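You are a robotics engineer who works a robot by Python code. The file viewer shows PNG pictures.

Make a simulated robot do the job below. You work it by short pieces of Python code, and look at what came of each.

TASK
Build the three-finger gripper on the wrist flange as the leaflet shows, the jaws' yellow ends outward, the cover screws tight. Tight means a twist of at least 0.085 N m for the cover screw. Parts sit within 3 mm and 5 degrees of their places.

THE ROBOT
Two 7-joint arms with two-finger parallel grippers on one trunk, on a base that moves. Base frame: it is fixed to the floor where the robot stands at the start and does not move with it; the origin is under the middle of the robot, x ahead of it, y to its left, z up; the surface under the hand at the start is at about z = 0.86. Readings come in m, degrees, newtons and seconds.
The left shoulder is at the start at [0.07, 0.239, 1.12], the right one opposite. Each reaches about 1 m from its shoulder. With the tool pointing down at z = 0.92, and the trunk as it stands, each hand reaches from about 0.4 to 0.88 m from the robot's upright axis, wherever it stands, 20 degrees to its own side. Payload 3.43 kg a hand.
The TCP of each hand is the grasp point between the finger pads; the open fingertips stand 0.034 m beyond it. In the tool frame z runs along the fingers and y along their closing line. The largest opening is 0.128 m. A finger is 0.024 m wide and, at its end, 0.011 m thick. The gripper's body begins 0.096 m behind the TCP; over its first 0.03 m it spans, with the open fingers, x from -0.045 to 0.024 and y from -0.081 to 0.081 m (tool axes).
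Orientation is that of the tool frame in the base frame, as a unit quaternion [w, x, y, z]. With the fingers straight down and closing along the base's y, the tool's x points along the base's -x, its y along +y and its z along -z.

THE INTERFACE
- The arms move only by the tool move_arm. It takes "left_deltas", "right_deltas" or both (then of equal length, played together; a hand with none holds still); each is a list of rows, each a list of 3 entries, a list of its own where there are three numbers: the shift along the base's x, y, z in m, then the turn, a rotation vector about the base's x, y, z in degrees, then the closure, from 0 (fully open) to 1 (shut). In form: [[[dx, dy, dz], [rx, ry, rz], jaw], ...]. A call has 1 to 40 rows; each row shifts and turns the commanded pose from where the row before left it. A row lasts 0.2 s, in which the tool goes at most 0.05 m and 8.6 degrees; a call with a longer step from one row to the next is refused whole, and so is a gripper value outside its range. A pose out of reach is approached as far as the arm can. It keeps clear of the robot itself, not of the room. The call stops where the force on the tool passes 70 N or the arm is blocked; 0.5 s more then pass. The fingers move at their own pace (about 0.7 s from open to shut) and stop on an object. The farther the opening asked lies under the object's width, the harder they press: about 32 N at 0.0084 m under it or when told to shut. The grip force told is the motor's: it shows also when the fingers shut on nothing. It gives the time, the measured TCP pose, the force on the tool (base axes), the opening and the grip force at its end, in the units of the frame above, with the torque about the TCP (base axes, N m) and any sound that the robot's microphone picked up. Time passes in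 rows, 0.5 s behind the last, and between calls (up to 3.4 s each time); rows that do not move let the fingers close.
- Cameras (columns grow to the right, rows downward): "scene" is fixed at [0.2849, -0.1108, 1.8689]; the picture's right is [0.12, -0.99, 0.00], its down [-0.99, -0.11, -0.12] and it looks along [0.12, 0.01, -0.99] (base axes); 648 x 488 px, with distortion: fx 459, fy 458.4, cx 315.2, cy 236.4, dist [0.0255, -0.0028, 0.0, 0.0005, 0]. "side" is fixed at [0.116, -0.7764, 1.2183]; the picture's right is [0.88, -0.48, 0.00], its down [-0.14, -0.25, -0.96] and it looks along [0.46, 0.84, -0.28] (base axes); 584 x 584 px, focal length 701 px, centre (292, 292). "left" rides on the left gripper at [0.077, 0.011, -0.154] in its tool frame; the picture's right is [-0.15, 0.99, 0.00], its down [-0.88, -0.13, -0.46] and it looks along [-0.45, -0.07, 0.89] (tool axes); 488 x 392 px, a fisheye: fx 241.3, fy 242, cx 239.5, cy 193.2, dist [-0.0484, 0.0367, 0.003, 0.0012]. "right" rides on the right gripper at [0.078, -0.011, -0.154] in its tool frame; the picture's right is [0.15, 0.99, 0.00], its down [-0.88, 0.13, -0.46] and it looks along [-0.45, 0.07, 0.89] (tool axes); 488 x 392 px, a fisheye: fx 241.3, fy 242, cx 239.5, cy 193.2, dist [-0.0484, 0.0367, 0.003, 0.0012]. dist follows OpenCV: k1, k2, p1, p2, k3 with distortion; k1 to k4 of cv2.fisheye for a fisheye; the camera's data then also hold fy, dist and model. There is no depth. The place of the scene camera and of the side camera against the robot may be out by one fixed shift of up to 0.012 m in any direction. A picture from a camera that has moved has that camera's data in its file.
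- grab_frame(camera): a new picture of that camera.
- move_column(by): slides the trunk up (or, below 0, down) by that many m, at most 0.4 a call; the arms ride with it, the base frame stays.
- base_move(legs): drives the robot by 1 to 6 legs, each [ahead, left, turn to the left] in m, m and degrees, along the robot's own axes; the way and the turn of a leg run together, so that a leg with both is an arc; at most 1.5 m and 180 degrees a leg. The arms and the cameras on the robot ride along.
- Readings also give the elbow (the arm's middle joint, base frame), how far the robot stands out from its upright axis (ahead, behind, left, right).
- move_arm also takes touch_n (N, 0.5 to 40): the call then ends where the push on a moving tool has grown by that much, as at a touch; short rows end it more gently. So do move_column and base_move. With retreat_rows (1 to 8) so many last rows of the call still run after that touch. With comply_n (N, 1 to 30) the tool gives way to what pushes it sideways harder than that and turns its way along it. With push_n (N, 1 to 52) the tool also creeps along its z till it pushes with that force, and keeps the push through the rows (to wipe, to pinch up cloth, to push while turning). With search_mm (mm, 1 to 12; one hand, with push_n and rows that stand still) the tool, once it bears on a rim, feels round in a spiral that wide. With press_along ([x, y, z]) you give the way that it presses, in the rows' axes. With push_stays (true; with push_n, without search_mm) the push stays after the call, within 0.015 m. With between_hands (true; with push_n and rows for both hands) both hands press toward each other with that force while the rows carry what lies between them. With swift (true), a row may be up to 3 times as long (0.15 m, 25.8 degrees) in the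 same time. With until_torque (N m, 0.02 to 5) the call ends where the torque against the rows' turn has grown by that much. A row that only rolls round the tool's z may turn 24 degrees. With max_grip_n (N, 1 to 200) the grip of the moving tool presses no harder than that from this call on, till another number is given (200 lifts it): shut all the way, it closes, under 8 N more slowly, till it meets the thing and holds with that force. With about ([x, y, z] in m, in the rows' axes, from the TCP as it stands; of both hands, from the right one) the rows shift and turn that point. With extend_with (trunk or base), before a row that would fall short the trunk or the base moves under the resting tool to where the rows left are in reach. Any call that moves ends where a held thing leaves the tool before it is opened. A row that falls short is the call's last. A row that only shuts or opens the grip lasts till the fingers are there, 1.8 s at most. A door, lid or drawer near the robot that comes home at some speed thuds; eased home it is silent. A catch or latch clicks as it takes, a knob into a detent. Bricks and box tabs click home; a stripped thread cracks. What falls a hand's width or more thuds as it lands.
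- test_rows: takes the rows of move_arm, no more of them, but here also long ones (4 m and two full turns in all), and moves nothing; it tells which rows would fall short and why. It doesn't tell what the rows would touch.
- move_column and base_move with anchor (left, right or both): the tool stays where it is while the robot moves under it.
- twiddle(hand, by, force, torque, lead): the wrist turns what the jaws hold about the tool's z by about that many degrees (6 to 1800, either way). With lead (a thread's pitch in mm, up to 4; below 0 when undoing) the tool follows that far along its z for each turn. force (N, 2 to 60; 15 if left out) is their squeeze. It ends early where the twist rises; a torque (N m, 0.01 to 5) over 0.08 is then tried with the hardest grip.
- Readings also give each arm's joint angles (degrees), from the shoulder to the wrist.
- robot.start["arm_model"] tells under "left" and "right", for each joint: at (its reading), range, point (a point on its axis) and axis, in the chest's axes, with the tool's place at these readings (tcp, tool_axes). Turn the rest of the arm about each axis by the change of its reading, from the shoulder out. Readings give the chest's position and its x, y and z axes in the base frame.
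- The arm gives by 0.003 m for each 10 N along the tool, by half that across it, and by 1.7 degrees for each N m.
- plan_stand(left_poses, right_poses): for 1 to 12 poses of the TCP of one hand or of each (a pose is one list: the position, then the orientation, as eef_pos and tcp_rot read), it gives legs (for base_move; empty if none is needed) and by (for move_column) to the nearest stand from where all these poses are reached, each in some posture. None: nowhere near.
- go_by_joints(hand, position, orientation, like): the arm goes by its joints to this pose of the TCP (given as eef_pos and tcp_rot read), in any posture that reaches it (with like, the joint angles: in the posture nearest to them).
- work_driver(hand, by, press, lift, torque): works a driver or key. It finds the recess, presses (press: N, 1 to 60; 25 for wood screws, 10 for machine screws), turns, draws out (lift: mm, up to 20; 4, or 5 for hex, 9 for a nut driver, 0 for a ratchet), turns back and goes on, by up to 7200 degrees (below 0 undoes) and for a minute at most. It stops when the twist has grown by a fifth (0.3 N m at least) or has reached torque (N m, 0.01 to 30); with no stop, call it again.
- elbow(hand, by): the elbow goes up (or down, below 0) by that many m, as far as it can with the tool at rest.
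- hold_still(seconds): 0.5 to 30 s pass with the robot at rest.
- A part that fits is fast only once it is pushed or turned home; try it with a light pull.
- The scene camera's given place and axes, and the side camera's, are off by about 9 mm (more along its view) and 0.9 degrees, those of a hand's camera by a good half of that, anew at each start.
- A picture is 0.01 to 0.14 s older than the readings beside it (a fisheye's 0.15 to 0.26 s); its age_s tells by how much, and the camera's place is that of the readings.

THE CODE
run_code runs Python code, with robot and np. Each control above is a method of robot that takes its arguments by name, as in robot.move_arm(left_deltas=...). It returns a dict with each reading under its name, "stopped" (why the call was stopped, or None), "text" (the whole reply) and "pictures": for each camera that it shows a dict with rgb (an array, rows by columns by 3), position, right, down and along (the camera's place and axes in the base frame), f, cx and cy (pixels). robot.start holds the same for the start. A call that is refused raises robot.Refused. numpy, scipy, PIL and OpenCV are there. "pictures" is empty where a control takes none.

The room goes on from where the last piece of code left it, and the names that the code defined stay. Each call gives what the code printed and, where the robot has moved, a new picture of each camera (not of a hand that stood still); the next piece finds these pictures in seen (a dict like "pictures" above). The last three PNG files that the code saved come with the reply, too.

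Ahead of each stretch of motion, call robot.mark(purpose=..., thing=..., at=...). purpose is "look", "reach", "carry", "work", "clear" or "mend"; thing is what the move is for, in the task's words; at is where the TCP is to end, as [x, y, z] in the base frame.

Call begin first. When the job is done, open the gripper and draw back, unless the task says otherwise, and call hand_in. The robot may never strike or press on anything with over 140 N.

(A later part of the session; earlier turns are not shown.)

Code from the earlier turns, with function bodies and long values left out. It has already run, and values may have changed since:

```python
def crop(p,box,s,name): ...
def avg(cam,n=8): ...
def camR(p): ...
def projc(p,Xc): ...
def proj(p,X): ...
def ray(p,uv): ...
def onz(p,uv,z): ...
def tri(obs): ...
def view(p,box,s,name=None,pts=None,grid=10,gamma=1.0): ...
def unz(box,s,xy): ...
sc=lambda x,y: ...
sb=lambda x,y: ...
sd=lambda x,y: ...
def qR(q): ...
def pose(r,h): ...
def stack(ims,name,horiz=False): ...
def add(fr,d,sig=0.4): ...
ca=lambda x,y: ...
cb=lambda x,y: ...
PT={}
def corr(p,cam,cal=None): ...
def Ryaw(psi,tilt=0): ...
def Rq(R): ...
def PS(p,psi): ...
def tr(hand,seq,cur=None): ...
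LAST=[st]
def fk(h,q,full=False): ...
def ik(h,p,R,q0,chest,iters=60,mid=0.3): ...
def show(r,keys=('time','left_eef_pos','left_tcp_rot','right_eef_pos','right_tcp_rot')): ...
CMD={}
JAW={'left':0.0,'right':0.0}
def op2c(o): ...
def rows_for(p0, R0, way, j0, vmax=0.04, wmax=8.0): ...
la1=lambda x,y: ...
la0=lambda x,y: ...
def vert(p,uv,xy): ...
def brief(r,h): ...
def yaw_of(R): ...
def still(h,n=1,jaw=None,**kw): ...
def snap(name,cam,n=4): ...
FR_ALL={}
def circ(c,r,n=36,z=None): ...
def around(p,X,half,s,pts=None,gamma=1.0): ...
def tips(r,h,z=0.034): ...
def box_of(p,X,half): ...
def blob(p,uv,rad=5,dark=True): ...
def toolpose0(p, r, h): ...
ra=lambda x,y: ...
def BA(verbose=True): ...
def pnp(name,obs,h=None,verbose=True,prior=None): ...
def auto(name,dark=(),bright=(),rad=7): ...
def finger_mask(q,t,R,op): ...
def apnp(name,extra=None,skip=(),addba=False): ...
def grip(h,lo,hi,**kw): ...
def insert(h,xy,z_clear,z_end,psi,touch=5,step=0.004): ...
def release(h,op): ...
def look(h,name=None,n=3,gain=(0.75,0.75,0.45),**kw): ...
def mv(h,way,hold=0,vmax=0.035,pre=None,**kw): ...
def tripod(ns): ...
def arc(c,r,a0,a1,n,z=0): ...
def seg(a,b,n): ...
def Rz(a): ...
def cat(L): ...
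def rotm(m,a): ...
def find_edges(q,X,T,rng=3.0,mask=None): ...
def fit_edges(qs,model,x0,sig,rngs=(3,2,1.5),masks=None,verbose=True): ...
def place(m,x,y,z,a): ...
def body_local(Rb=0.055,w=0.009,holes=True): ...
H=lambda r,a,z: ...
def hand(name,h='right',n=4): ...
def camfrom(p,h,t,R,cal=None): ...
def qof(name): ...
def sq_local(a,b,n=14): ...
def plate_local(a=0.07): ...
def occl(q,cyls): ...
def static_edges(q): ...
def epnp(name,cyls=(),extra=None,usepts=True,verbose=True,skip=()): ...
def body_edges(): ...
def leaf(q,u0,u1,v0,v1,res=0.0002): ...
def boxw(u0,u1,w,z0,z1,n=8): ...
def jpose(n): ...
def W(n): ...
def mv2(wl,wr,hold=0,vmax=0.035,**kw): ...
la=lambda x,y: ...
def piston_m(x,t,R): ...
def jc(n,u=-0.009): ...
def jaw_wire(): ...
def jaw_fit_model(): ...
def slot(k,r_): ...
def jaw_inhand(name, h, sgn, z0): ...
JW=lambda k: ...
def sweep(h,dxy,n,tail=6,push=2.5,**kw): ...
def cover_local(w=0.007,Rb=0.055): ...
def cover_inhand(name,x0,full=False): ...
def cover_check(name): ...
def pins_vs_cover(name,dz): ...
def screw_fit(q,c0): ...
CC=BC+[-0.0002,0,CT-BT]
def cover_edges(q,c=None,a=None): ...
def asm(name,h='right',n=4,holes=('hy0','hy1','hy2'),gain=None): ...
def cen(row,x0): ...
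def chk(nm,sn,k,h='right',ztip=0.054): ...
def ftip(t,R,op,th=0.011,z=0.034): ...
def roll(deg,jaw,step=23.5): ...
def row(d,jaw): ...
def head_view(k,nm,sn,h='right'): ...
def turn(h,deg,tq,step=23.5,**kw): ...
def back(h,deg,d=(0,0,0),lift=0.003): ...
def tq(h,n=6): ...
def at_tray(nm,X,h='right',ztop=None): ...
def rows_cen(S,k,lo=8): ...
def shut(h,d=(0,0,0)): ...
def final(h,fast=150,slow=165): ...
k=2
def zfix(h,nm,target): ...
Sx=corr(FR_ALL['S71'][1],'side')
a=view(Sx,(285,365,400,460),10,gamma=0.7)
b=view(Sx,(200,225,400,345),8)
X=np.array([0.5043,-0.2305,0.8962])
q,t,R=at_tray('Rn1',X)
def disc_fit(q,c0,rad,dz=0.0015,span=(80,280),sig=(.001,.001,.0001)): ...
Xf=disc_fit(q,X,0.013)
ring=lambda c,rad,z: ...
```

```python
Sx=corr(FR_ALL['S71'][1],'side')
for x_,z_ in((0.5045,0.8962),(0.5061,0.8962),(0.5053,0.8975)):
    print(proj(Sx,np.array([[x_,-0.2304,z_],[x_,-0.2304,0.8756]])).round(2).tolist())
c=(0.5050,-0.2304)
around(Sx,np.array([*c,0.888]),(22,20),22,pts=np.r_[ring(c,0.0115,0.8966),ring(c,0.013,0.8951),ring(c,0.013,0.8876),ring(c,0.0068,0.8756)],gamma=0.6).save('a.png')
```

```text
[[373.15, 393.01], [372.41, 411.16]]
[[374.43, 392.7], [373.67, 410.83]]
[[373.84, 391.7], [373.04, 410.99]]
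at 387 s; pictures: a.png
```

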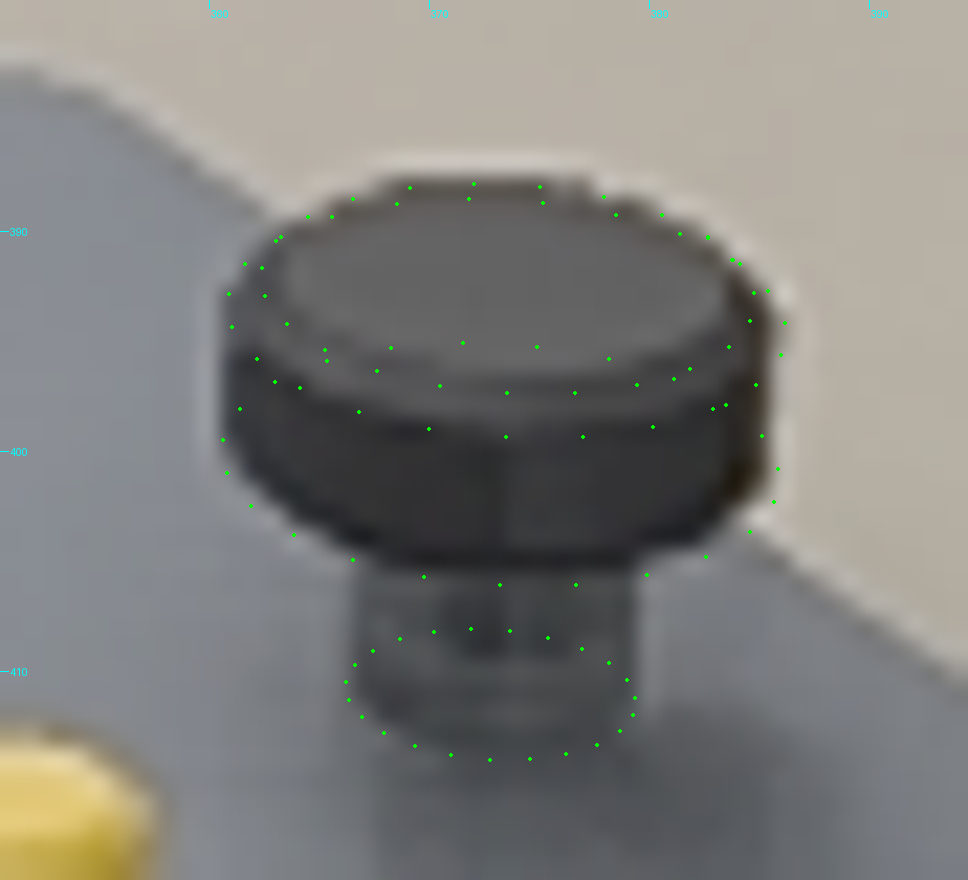

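```python
r=mv('right',[((0.5052,-0.2308,0.9235),0,None,0.0065)],hold=1)
X=np.array([0.5055,-0.2304,0.8972]); q,t,R=at_tray('Rn2',X)
Xf=disc_fit(q,X,0.0127); o=R.T@(Xf-t); print('knob in tool mm',np.round(o*1e3,1))
if abs(o[0])<0.0015 and abs(o[1])<0.002 and 0.0245<o[2]<0.029:
    grip('right',0.022,0.028)
    q,t,R=at_tray('Rn3',X); Xf=disc_fit(q,X,0.0127,span=(135,225)); o=R.T@(Xf-t); print('knob in tool mm',np.round(o*1e3,1))
around(q,X,(40,35),12,pts=np.r_[ring(Xf,0.0127,0.8957),ring(Xf,0.0127,0.8885),[t+R@np.array([0,0,t[2]-X[2]])]],gamma=0.7).save('a.png')
```

```text
t=388.3 right p=[ 0.5061 -0.2292  0.925 ] tipz=0.8910 yaw=0.2 tilt=[ 0.   -0.23] F=[-1.1, 0.0, 0.2] T=[0.0, -0.03, -0.04] open=0.0402 grip=0.1 q=[92, 41, -85, 98, -88, 95, -123] stop=None
   meas-cmd mm [0.9 1.6 1.5]
Rn2 tcp [ 0.5063 -0.2287  0.9247] yaw 0.29 vs reading [ 1.1 -0.3  0.3] vs cmd [1.1 2.1 1.2] edges 40 pts 1 med 0.06
fit [ 0.5055 -0.2302  0.8972] n 20 med res px 0.08
knob in tool mm [ 1.  -1.5 27.5]
t=388.9 right p=[ 0.5059 -0.2295  0.9255] tipz=0.8915 yaw=0.2 tilt=[-0.11 -0.11] F=[0.2, -0.8, 2.8] T=[-0.04, -0.01, -0.01] open=0.0244 grip=31.4 q=[92, 41, -85, 98, -88, 95, -123] stop=None
Rn3 tcp [ 0.506  -0.2289  0.9242] yaw 0.27 vs reading [-0.1  0.1 -1.6] vs cmd [0.8 1.9 0.7] edges 41 pts 1 med 0.07
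fit [ 0.5058 -0.2289  0.8972] n 20 med res px 0.09
knob in tool mm [ 0.2  0.1 27. ]
at 389 s; pictures: scene, right, side, a.png
```

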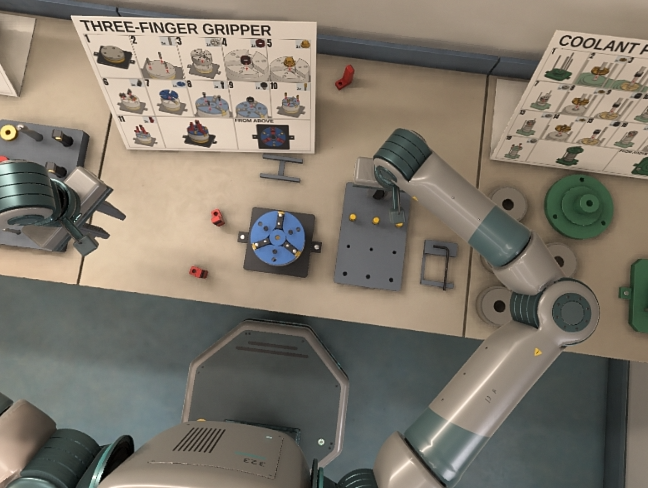

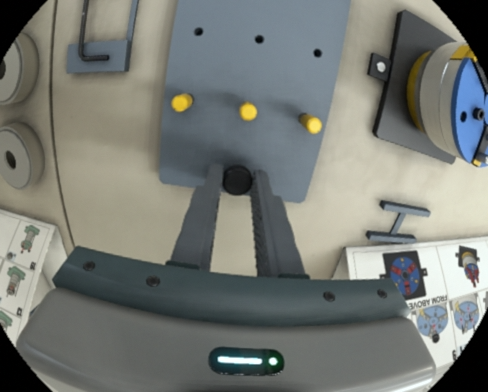

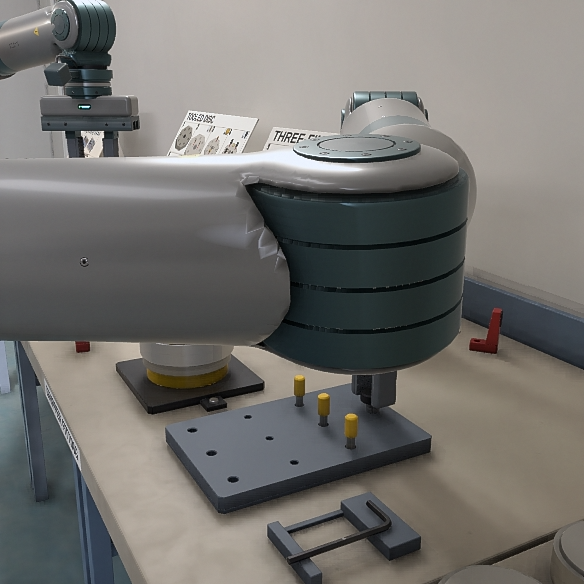

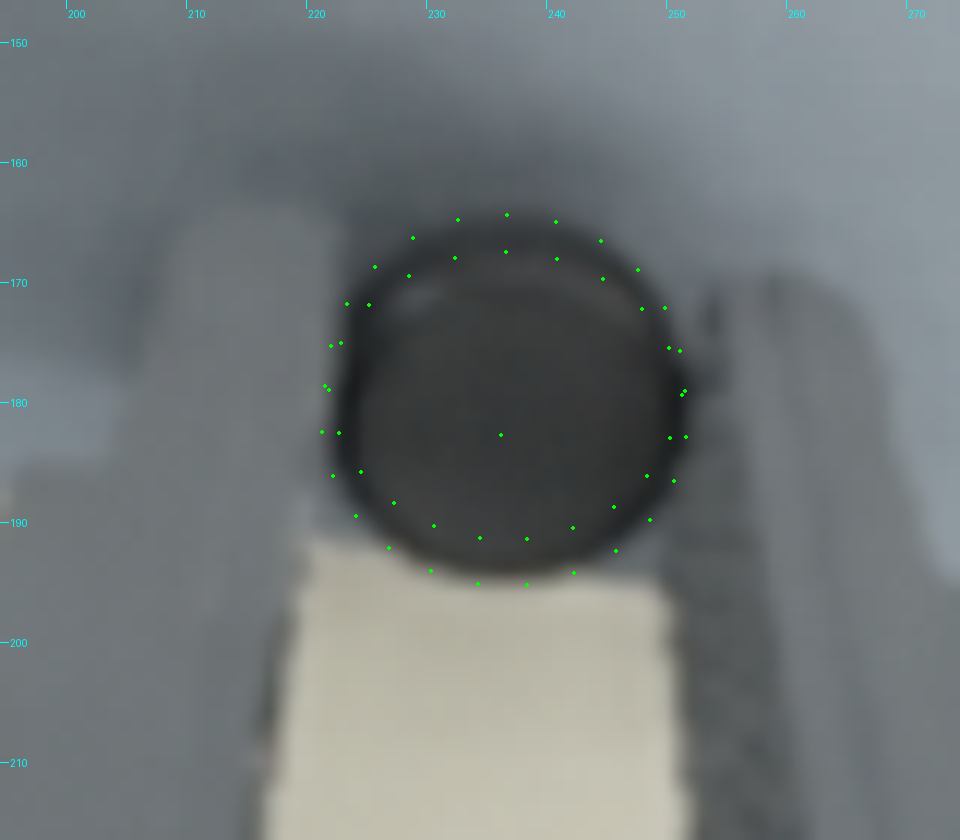

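```python
robot.mark(purpose='carry',thing='black knob',at=[0.3775,-0.0287,0.994])
c=CMD['right'][0].copy()
r=mv('right',[((c[0],c[1],0.946),0,None,0.012),((0.495,-0.215,0.995),0,None),((0.440,-0.130,1.032),0,None),((0.381,-0.035,1.032),0,None),((0.3773,-0.0295,1.025),0,None),((0.3773,-0.0295,1.0165),0,None,0.005)],hold=1)
def chk2(nm,sn,Xh,ztip,h='right',half=(28,24),s=14):
    q,t,R=asm(nm,h); S=snap(sn,'side',6)
    tip=t+R@np.array([0,0,ztip]); pts=np.array([Xh,tip])
    a=around(S,Xh+[0,0,0.012],half,s,pts=pts,gamma=0.7)
    b=around(q,Xh+[0,0,0.012],half,s,pts=pts,gamma=0.7)
    stack([a,b],'a.png',True); return q,t,R,S
def rows_cen2(S,Xh,lo=10,w=8):
    g=S['rgb'].astype(float); u,v=proj(S,Xh)[0]; print('pred',round(u,2),round(v,2))
    with np.errstate(all='ignore'):
        for y in range(int(v)-lo,int(v)+3): print(y,np.round(cen(g[y,int(u)-w:int(u)+w+2].mean(1),int(u)-w),2))
q,t,R,S=chk2('Rn4','S72',CC,0.064)
```

```text
t=393.1 right p=[ 0.3781 -0.0284  1.0172] tipz=0.9832 yaw=0.2 tilt=[-0.11 -0.23] F=[0.4, -0.4, 0.8] T=[0.02, 0.01, -0.02] open=0.0244 grip=32.4 q=[102, 21, -82, 111, -76, 97, -89] stop=None
   meas-cmd mm [0.8 1.1 0.7]
Rn4 tcp [ 0.3776 -0.025   1.0171] yaw 0.25 vs reading [-0.5  2.8 -0. ] vs cmd [0.3 4.5 0.6] edges 52 pts 4 med 0.18
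at 393 s; pictures: scene, right, side, a.png
```

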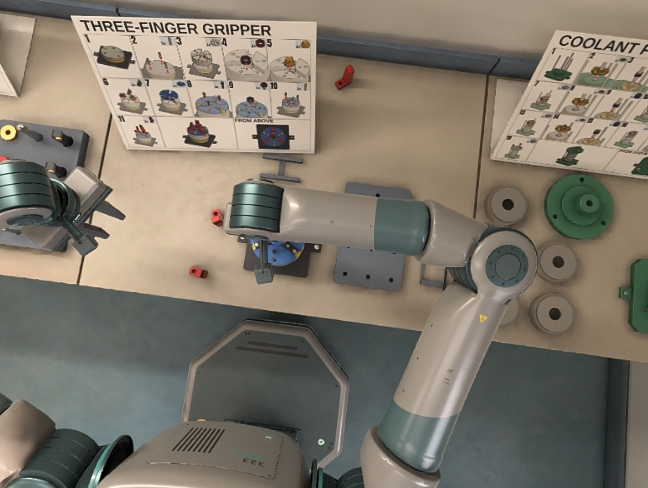

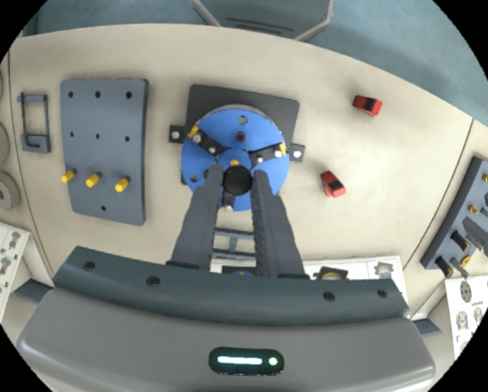

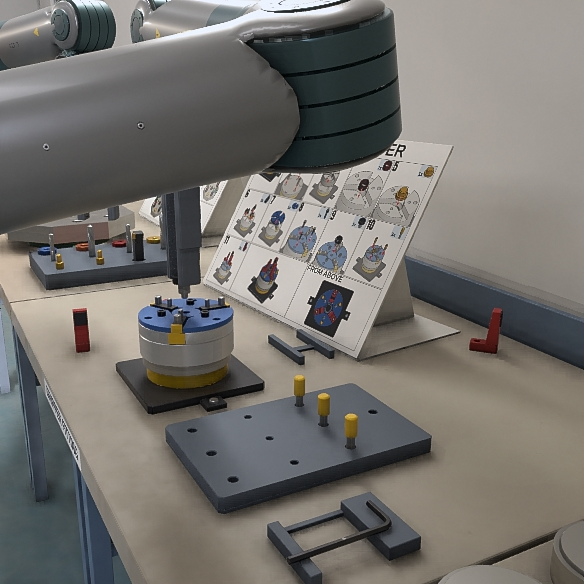

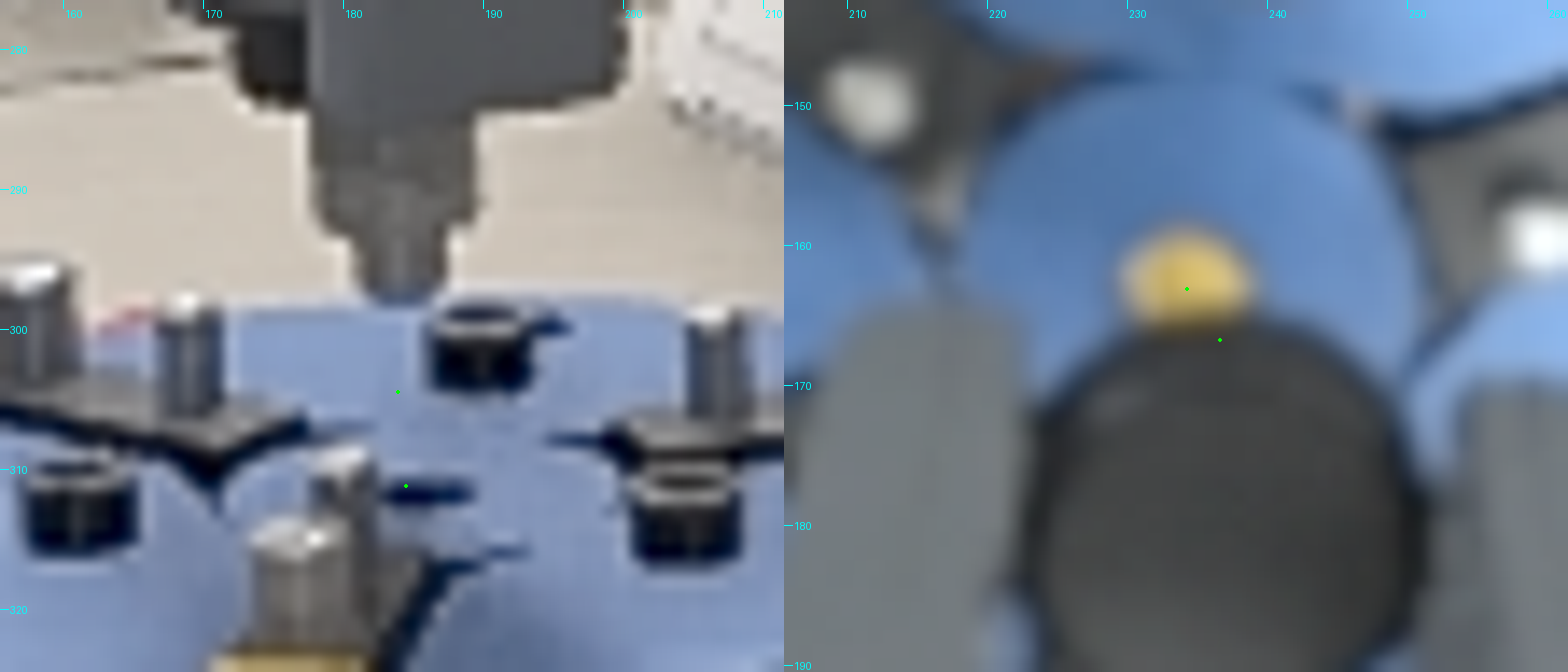

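```python
c=CMD['right'][0].copy()
r=mv('right',[((c[0],c[1]-0.0028,1.0032),0,None,0.005)],hold=1)
q,t,R,S=chk2('Rn5','S73',CC,0.0545,half=(22,20),s=18); rows_cen2(S,CC,9)
```

```text
t=394.1 right p=[ 0.3773 -0.0314  1.0039] tipz=0.9699 yaw=0.2 tilt=[-0.11 -0.11] F=[-0.2, 0.6, -0.4] T=[0.06, -0.01, -0.01] open=0.0244 grip=31.9 q=[100, 22, -83, 112, -77, 96, -88] stop=None
   meas-cmd mm [0.  0.9 0.7]
Rn5 tcp [ 0.3763 -0.0281  1.0041] yaw 0.2 vs reading [-0.8  3.5  0.8] vs cmd [-1.   4.2  0.9] edges 50 pts 4 med 0.17
pred 184.47 311.23
302 [185.46   5.54]
303 [185.51   4.81]
304 [184.72   4.65]
305 [184.68   7.17]
306 [184.22   5.45]
307 [183.2    1.58]
308 [183.53   1.64]
309 [184.74   3.84]
310 [184.43   3.74]
311 [184.04   7.33]
312 [184.12   8.77]
313 [183.26   6.1 ]
at 394 s; pictures: scene, right, side, a.png
```

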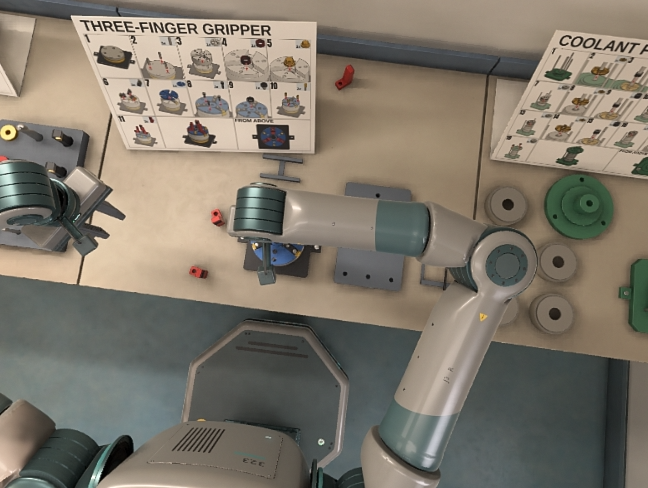

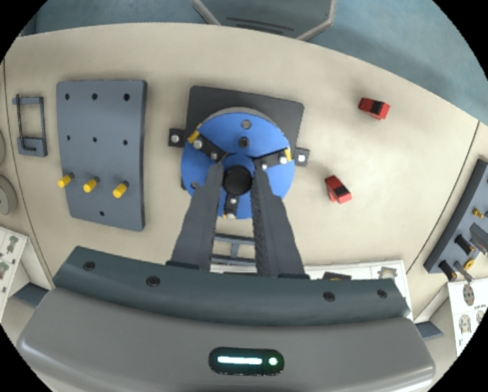

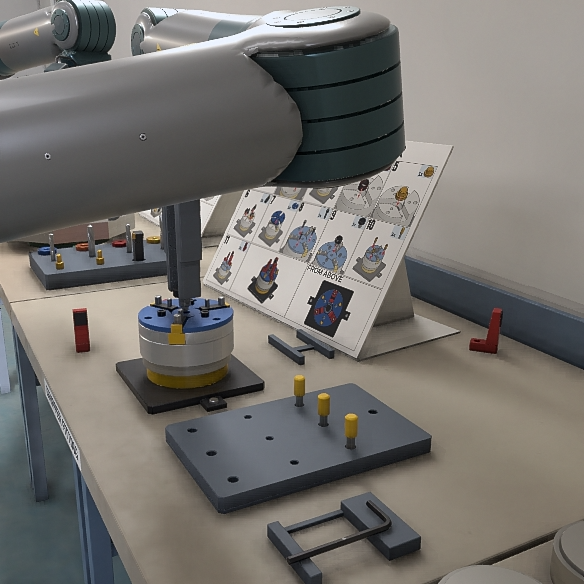

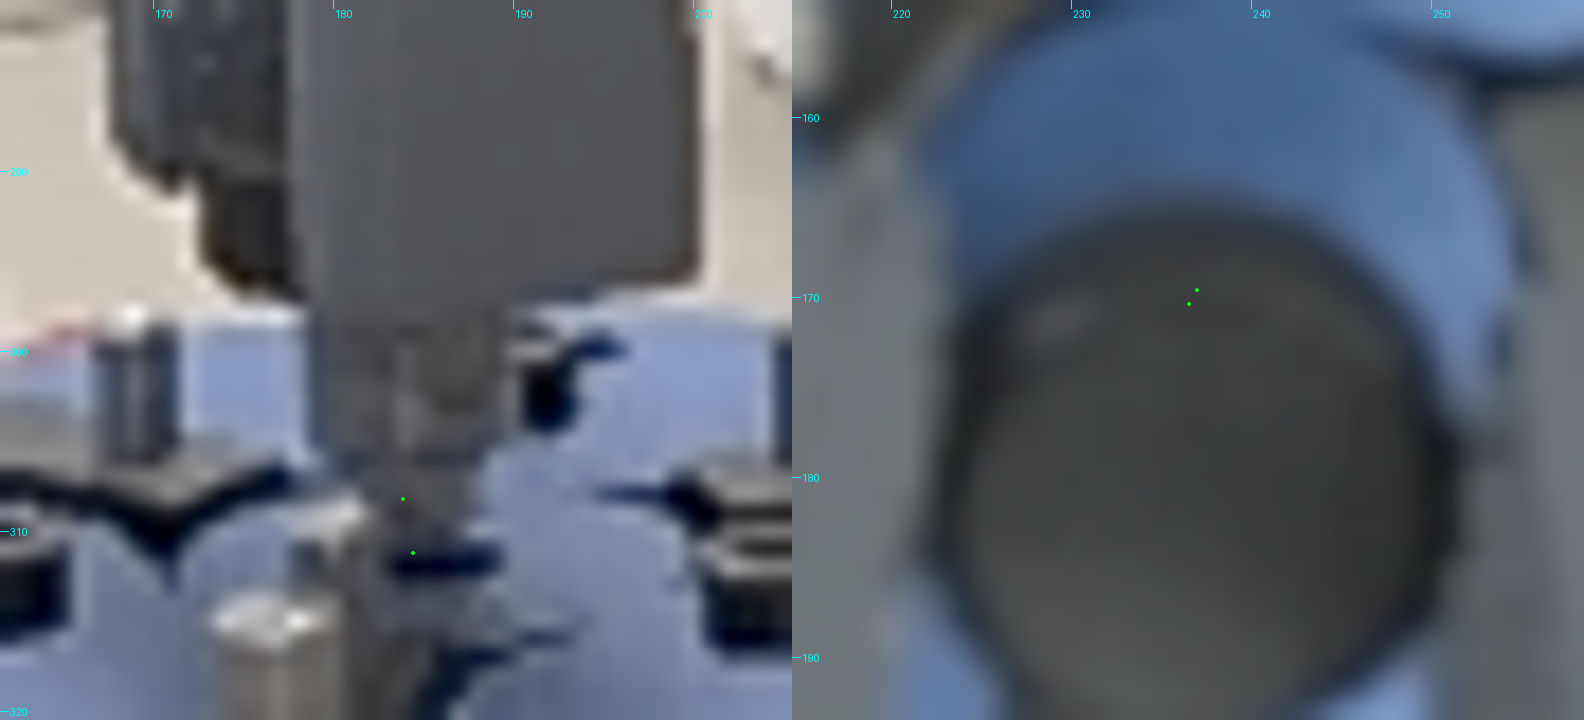

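```python
c=CMD['right'][0].copy()
r=mv('right',[((c[0]+0.0009,c[1],c[2]),0,None),((c[0]+0.0009,c[1],0.9900),0,None,0.0015)],touch_n=8)
q,t,R,S=chk2('Rn6','S74',CC,0.0545,half=(22,20),s=18)
```

```text
t=396.1 right p=[ 0.3798 -0.0312  0.9996] tipz=0.9656 yaw=0.2 tilt=[-0.    0.11] F=[-1.4, 1.2, 1.2] T=[0.04, 0.07, -0.01] open=0.0244 grip=32.3 q=[100, 22, -83, 112, -78, 96, -89] stop=stopped in row 8 (right hand): the force on the tool changed by as much as was asked; the commanded pose now lies on the row's line, as far along as the tool got
   stopped in row 8 (right hand): the force on the tool changed by as much as was asked; the commanded pose now lies on the row's line, as far along as the tool got
   meas-cmd mm [1.6 1.1 9.6]
Rn6 tcp [ 0.3783 -0.029   0.9998] yaw 0.31 vs reading [-1.4  2.7 -0. ] vs cmd [0.1 3.3 0.2] edges 51 pts 4 med 0.2
at 396 s; pictures: scene, right, side, a.png
```

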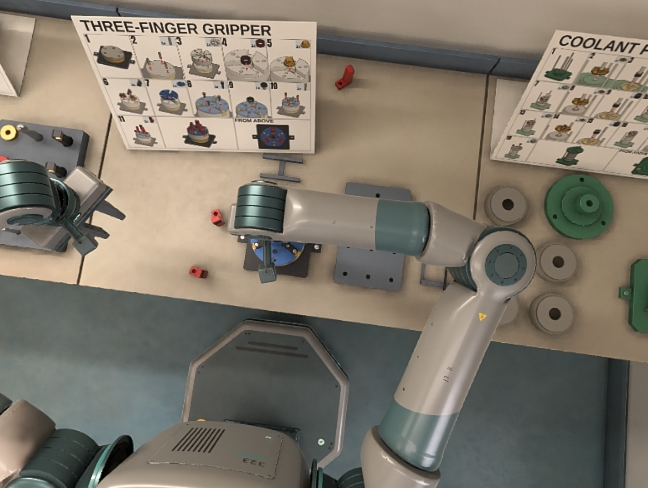

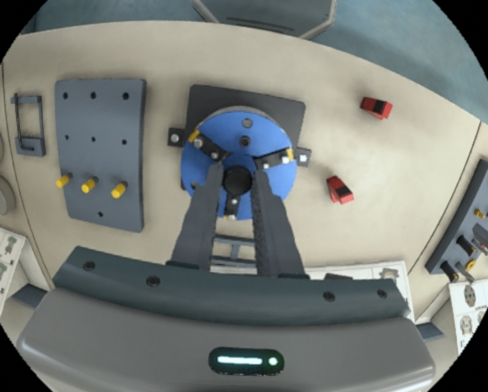

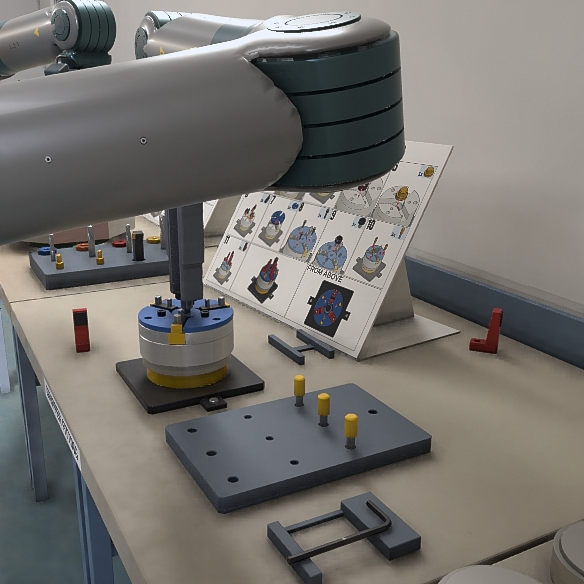

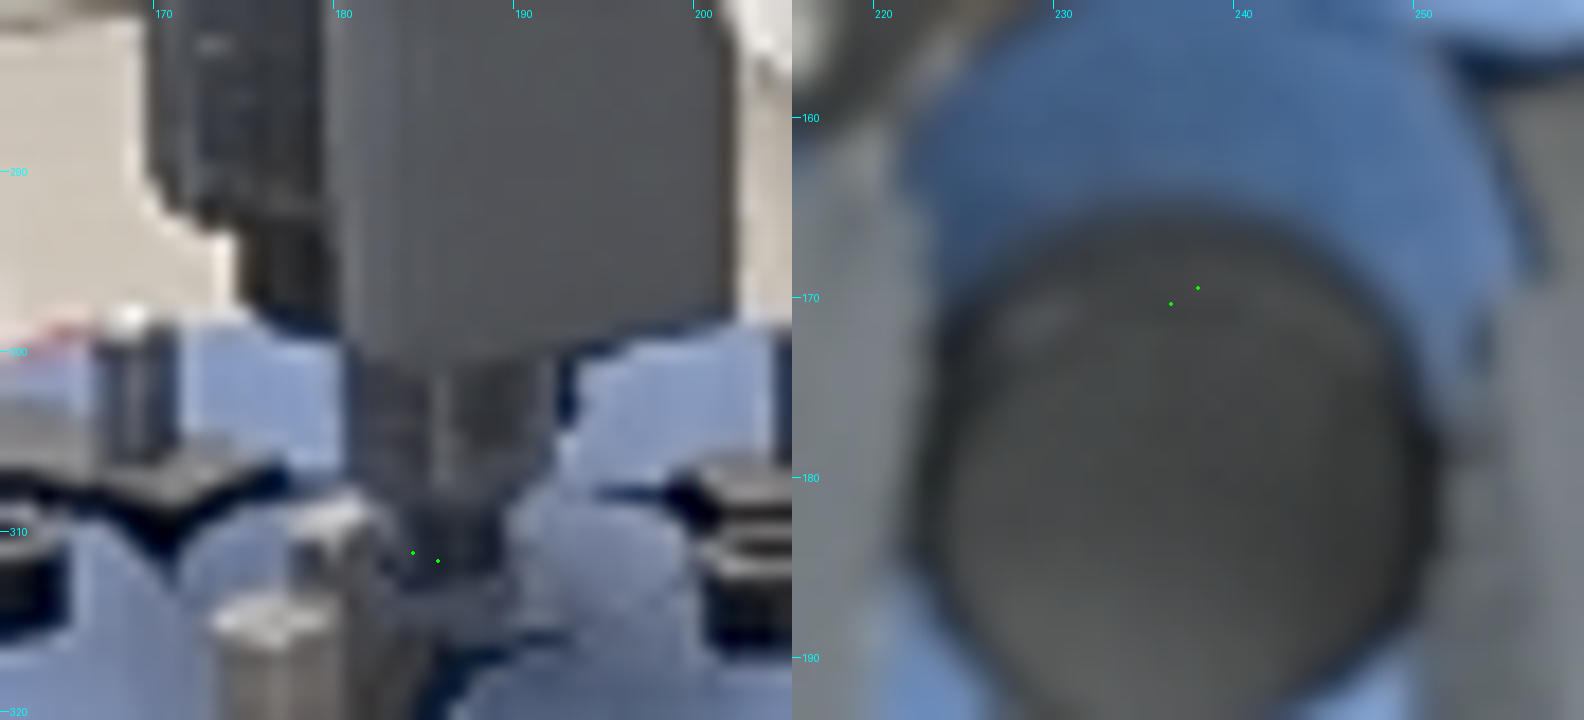

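```python
r=sweep('right',(-0.0007,0.0009),5,tail=6,push=3.5)
q,t,R,S=chk2('Rn7','S75',CC,0.0545,half=(22,20),s=18)
```

```text
t=398.5 right p=[ 0.3778 -0.0301  0.9989] tipz=0.9649 yaw=0.1 tilt=[ 0.   -0.11] F=[-0.9, 0.7, 2.6] T=[0.06, 0.06, -0.03] open=0.0244 grip=32.1 q=[100, 21, -83, 112, -78, 96, -89] stop=None
Rn7 tcp [ 0.3784 -0.0276  0.9985] yaw 0.2 vs reading [-0.1  2.6  0.4] vs cmd [0.9 3.8 0.6] edges 51 pts 4 med 0.16
at 399 s; pictures: scene, side, a.png
```

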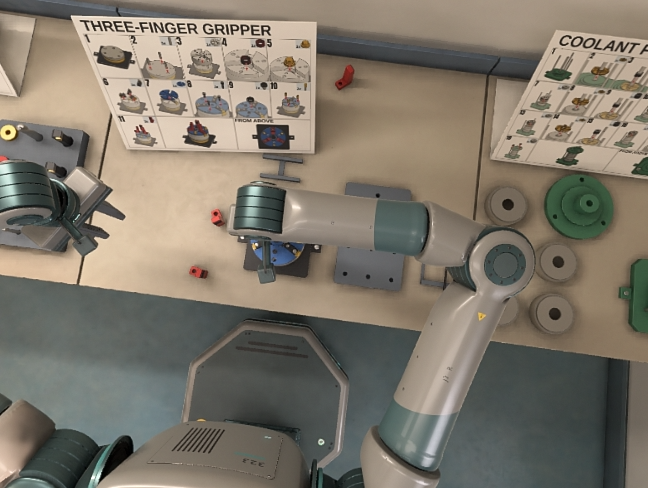

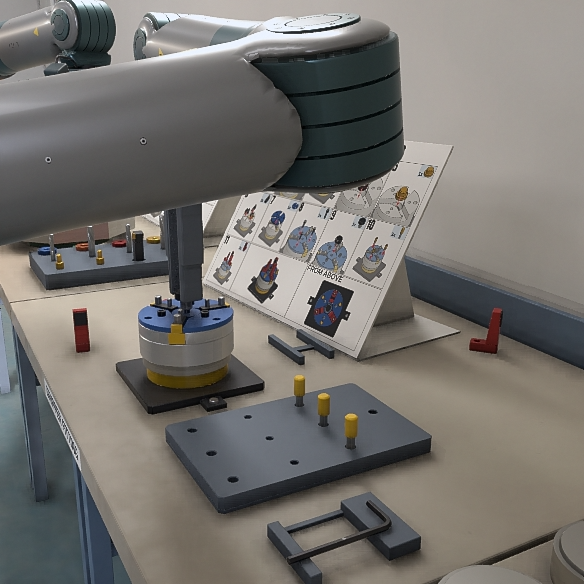

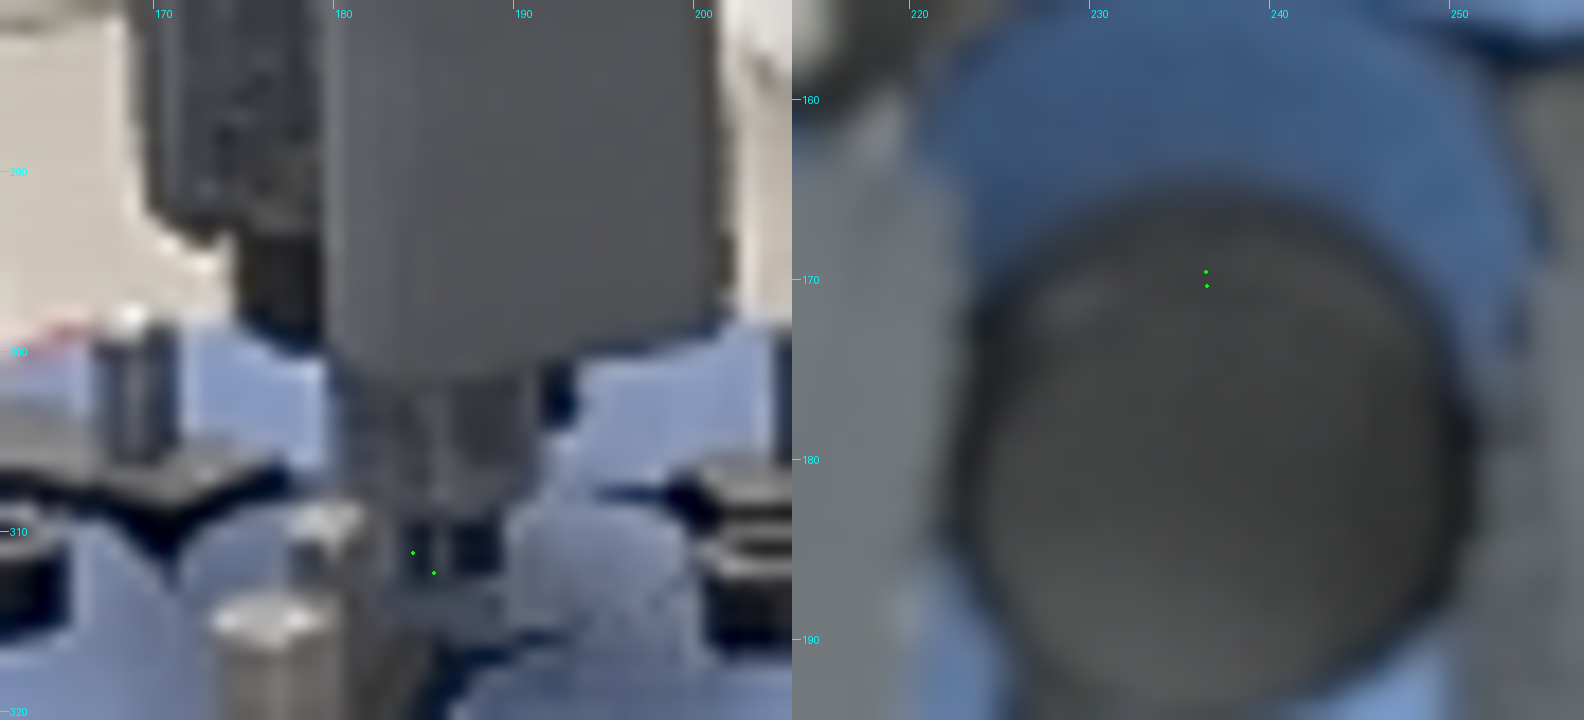

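```python
r=sweep('right',(-0.0004,0.0003),3,tail=5,push=12)
q,t,R,S=chk2('Rn8','S76',CC,0.0545,half=(22,20),s=18)
```

```text
t=400.3 right p=[ 0.3782 -0.0307  0.9942] tipz=0.9602 yaw=0.2 tilt=[ 0.23 -0.23] F=[-0.9, -1.0, 12.3] T=[0.1, 0.04, 0.0] open=0.0244 grip=31.9 q=[99, 22, -83, 112, -78, 96, -89] stop=None
   heard: snap
Rn8 tcp [ 0.3777 -0.0275  0.9944] yaw 0.21 vs reading [-0.4  2.7 -0.1] vs cmd [0.6 3.6 4.9] edges 51 pts 4 med 0.19
at 400 s; pictures: scene, right, side, a.png
```

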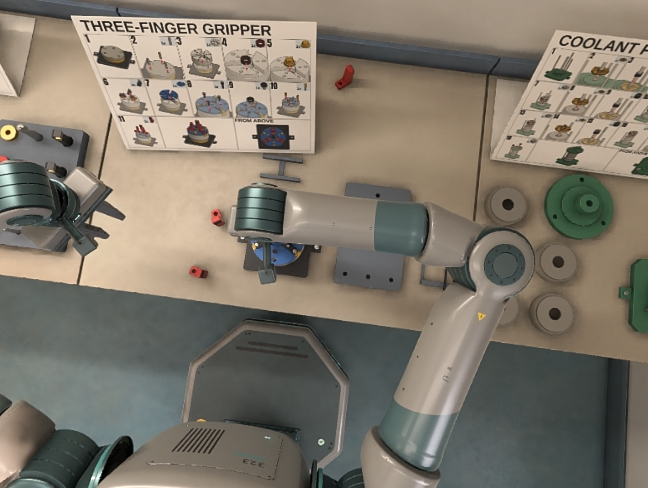

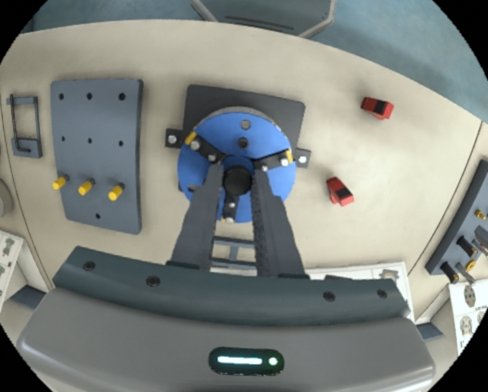

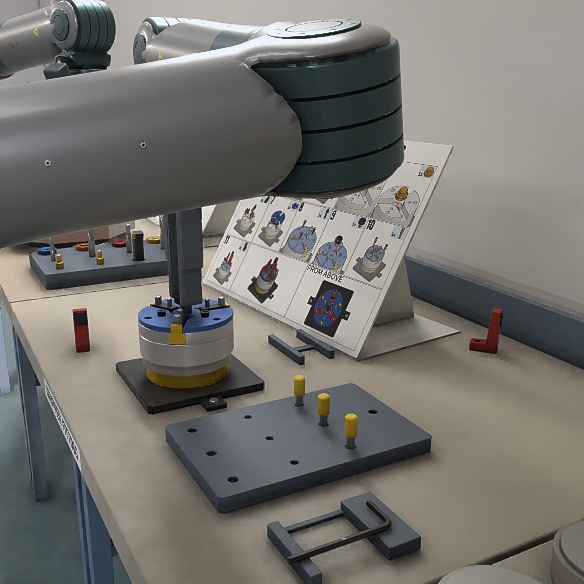

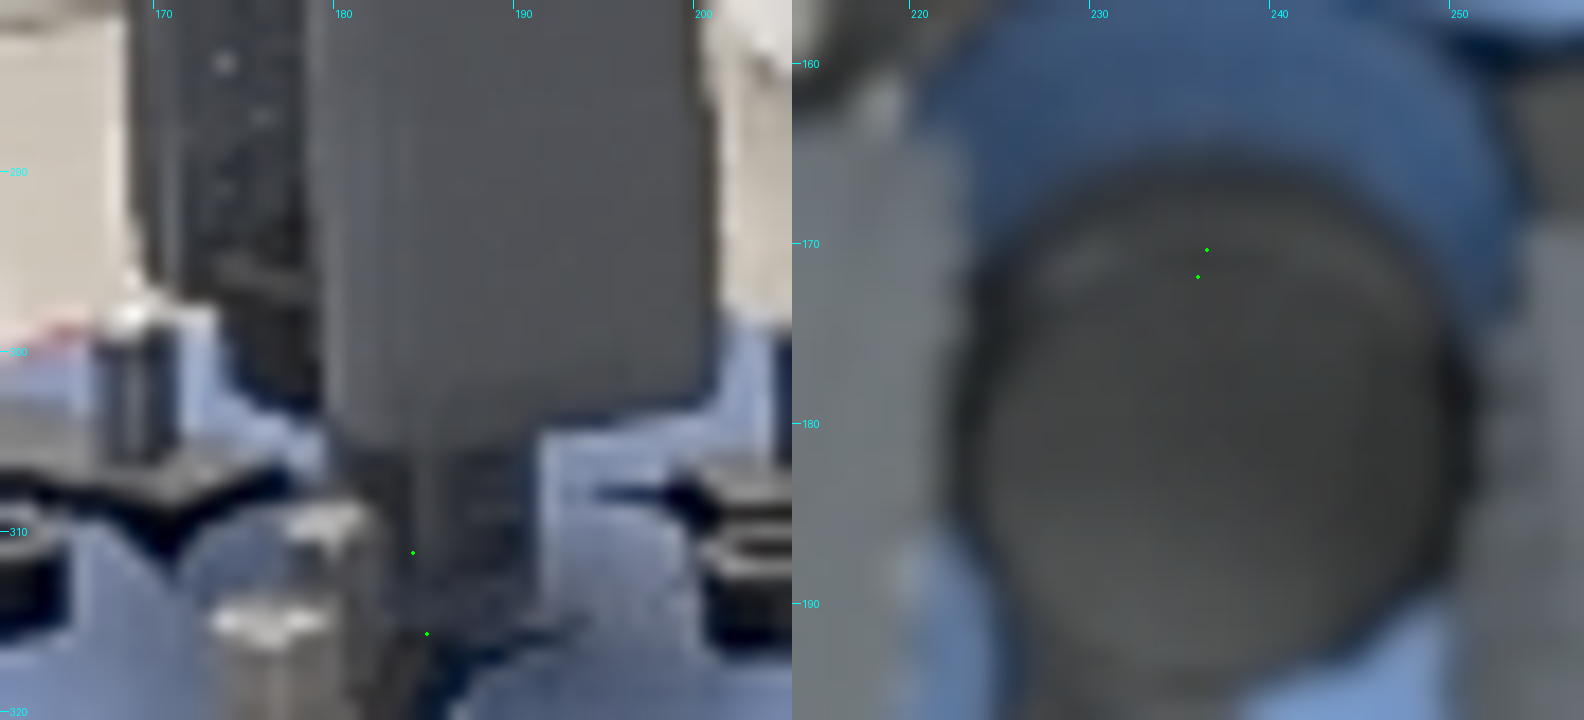

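```python
robot.mark(purpose='work',thing='black knob',at=[0.3775,-0.0285,0.995])
def pull(h,dz,hold=3):
    r=robot.move_arm(**{h+'_deltas':row((0,0,dz/2),JAW[h])*2+row((0,0,0),JAW[h])*hold}); LAST[0]=r; brief(r,h); CMD[h][0][2]+=dz
    print('   mean F',r.get(h+'_mean force')); return r
r=pull('right',0.0068)
q,t,R,S=chk2('Rn9','S77',CC,0.0545,half=(22,20),s=18)
```

```text
t=401.4 right p=[ 0.3782 -0.0305  0.9942] tipz=0.9602 yaw=0.3 tilt=[ 0.11 -0.11] F=[-1.4, -2.1, -6.5] T=[0.09, -0.01, 0.0] open=0.0244 grip=32.1 q=[99, 21, -83, 112, -78, 96, -88] stop=None
   mean F [-0.69, -2.0, -5.17]
Rn9 tcp [ 0.3778 -0.0277  0.9943] yaw 0.24 vs reading [-0.3  2.4 -0.2] vs cmd [ 0.7  3.4 -2. ] edges 51 pts 4 med 0.21
at 401 s; pictures: scene, side, a.png
```

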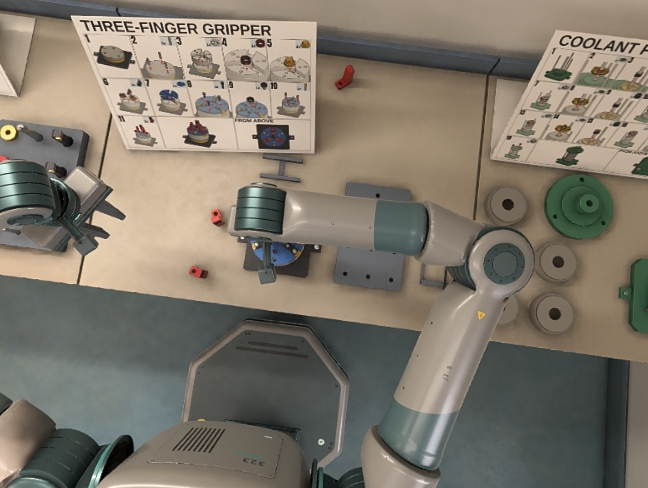

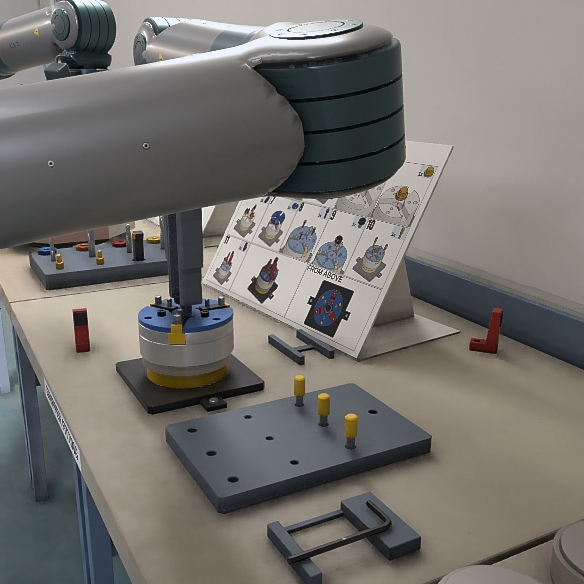

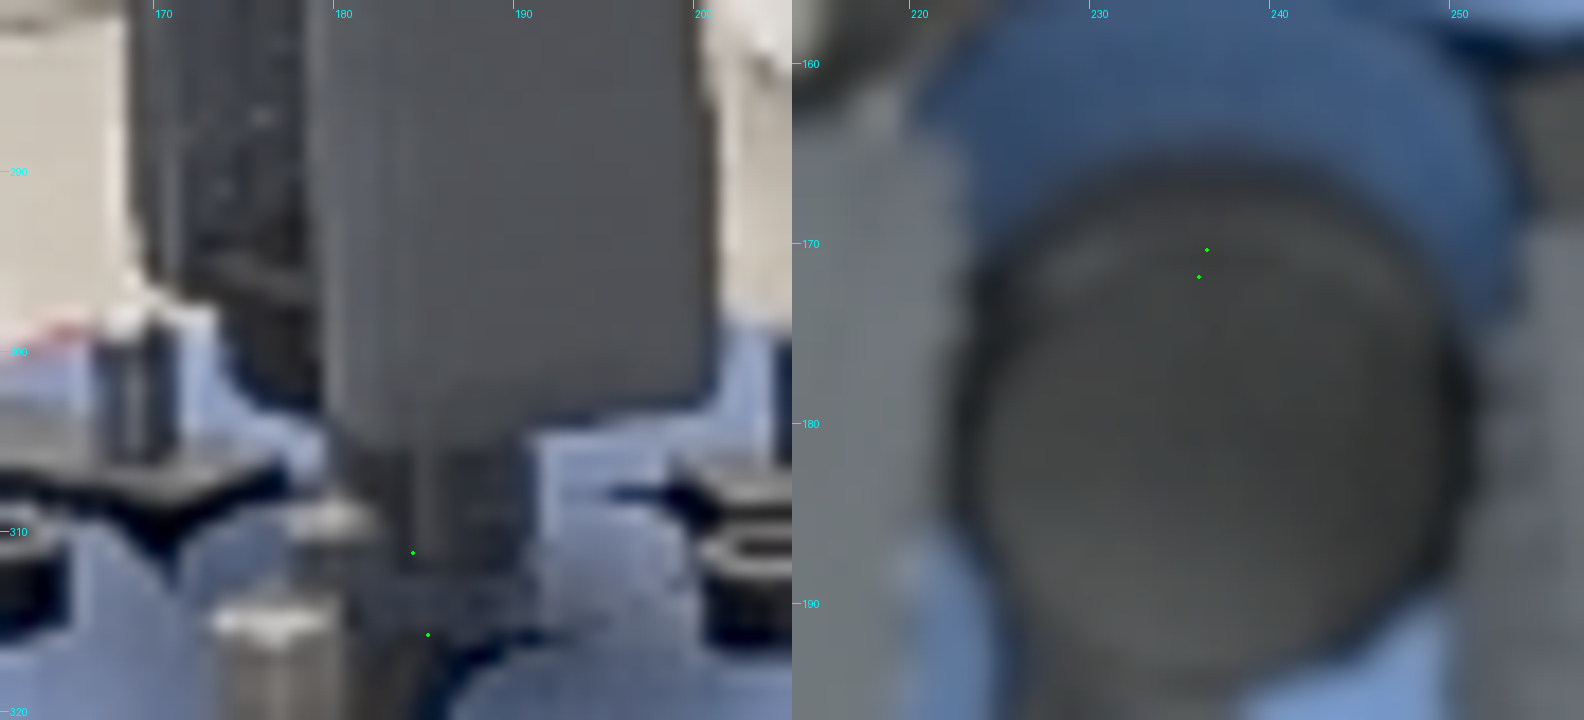

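```python
robot.mark(purpose='clear',thing='black knob',at=[0.3775,-0.0285,1.01])
release('right',0.033)
c=CMD['right'][0].copy()
robot.mark(purpose='reach',thing='first yellow pin',at=[0.4452,-0.1799,0.9315])
r=mv('right',[((c[0],c[1],1.012),0,None),((0.410,-0.100,1.018),0,op2c(0.026)),((0.442,-0.172,0.990),0,None),((0.4450,-0.1805,0.965),0,None),((0.4450,-0.1805,0.948),0,None,0.008)],hold=1)
def at_pin(nm,X,span=(80,280)):
    q,t,R=at_tray(nm,X); Xf=disc_fit(q,X,0.0059,dz=0.0015,span=span); o=R.T@(Xf-t); print('pin in tool mm',np.round(o*1e3,1))
    around(q,X,(30,28),14,pts=np.r_[ring(Xf,0.0059,X[2]-0.0015),ring(Xf,0.0059,X[2]-0.020),[t+R@np.array([0,0,t[2]-X[2]])]],gamma=0.8).save('a.png'); return q,t,R,o
X=PT['y1'].copy(); q,t,R,o=at_pin('Ry1',X)
```

```text
t=402.9 right p=[ 0.3787 -0.0309  0.9945] tipz=0.9605 yaw=0.3 tilt=[0.34 0.  ] F=[-0.4, -0.7, 0.3] T=[0.0, 0.0, 0.01] open=0.0325 grip=0.1 q=[99, 22, -83, 112, -78, 96, -89] stop=None
t=405.5 right p=[ 0.4475 -0.18    0.9475] tipz=0.9135 yaw=0.3 tilt=[-0.23 -0.23] F=[-0.1, -0.8, 0.9] T=[0.02, -0.01, -0.01] open=0.0258 grip=0.1 q=[94, 39, -84, 109, -85, 97, -110] stop=None
   meas-cmd mm [ 2.5  0.5 -0.5]
Ry1 tcp [ 0.4475 -0.1799  0.9494] yaw 0.24 vs reading [-0.2  0.1  1.7] vs cmd [2.5 0.6 1.4] edges 41 pts 4 med 0.15
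fit [ 0.4454 -0.1803  0.9075] n 20 med res px 0.15
pin in tool mm [ 2.2 -0.2 41.9]
at 405 s; pictures: scene, right, side, a.png
```

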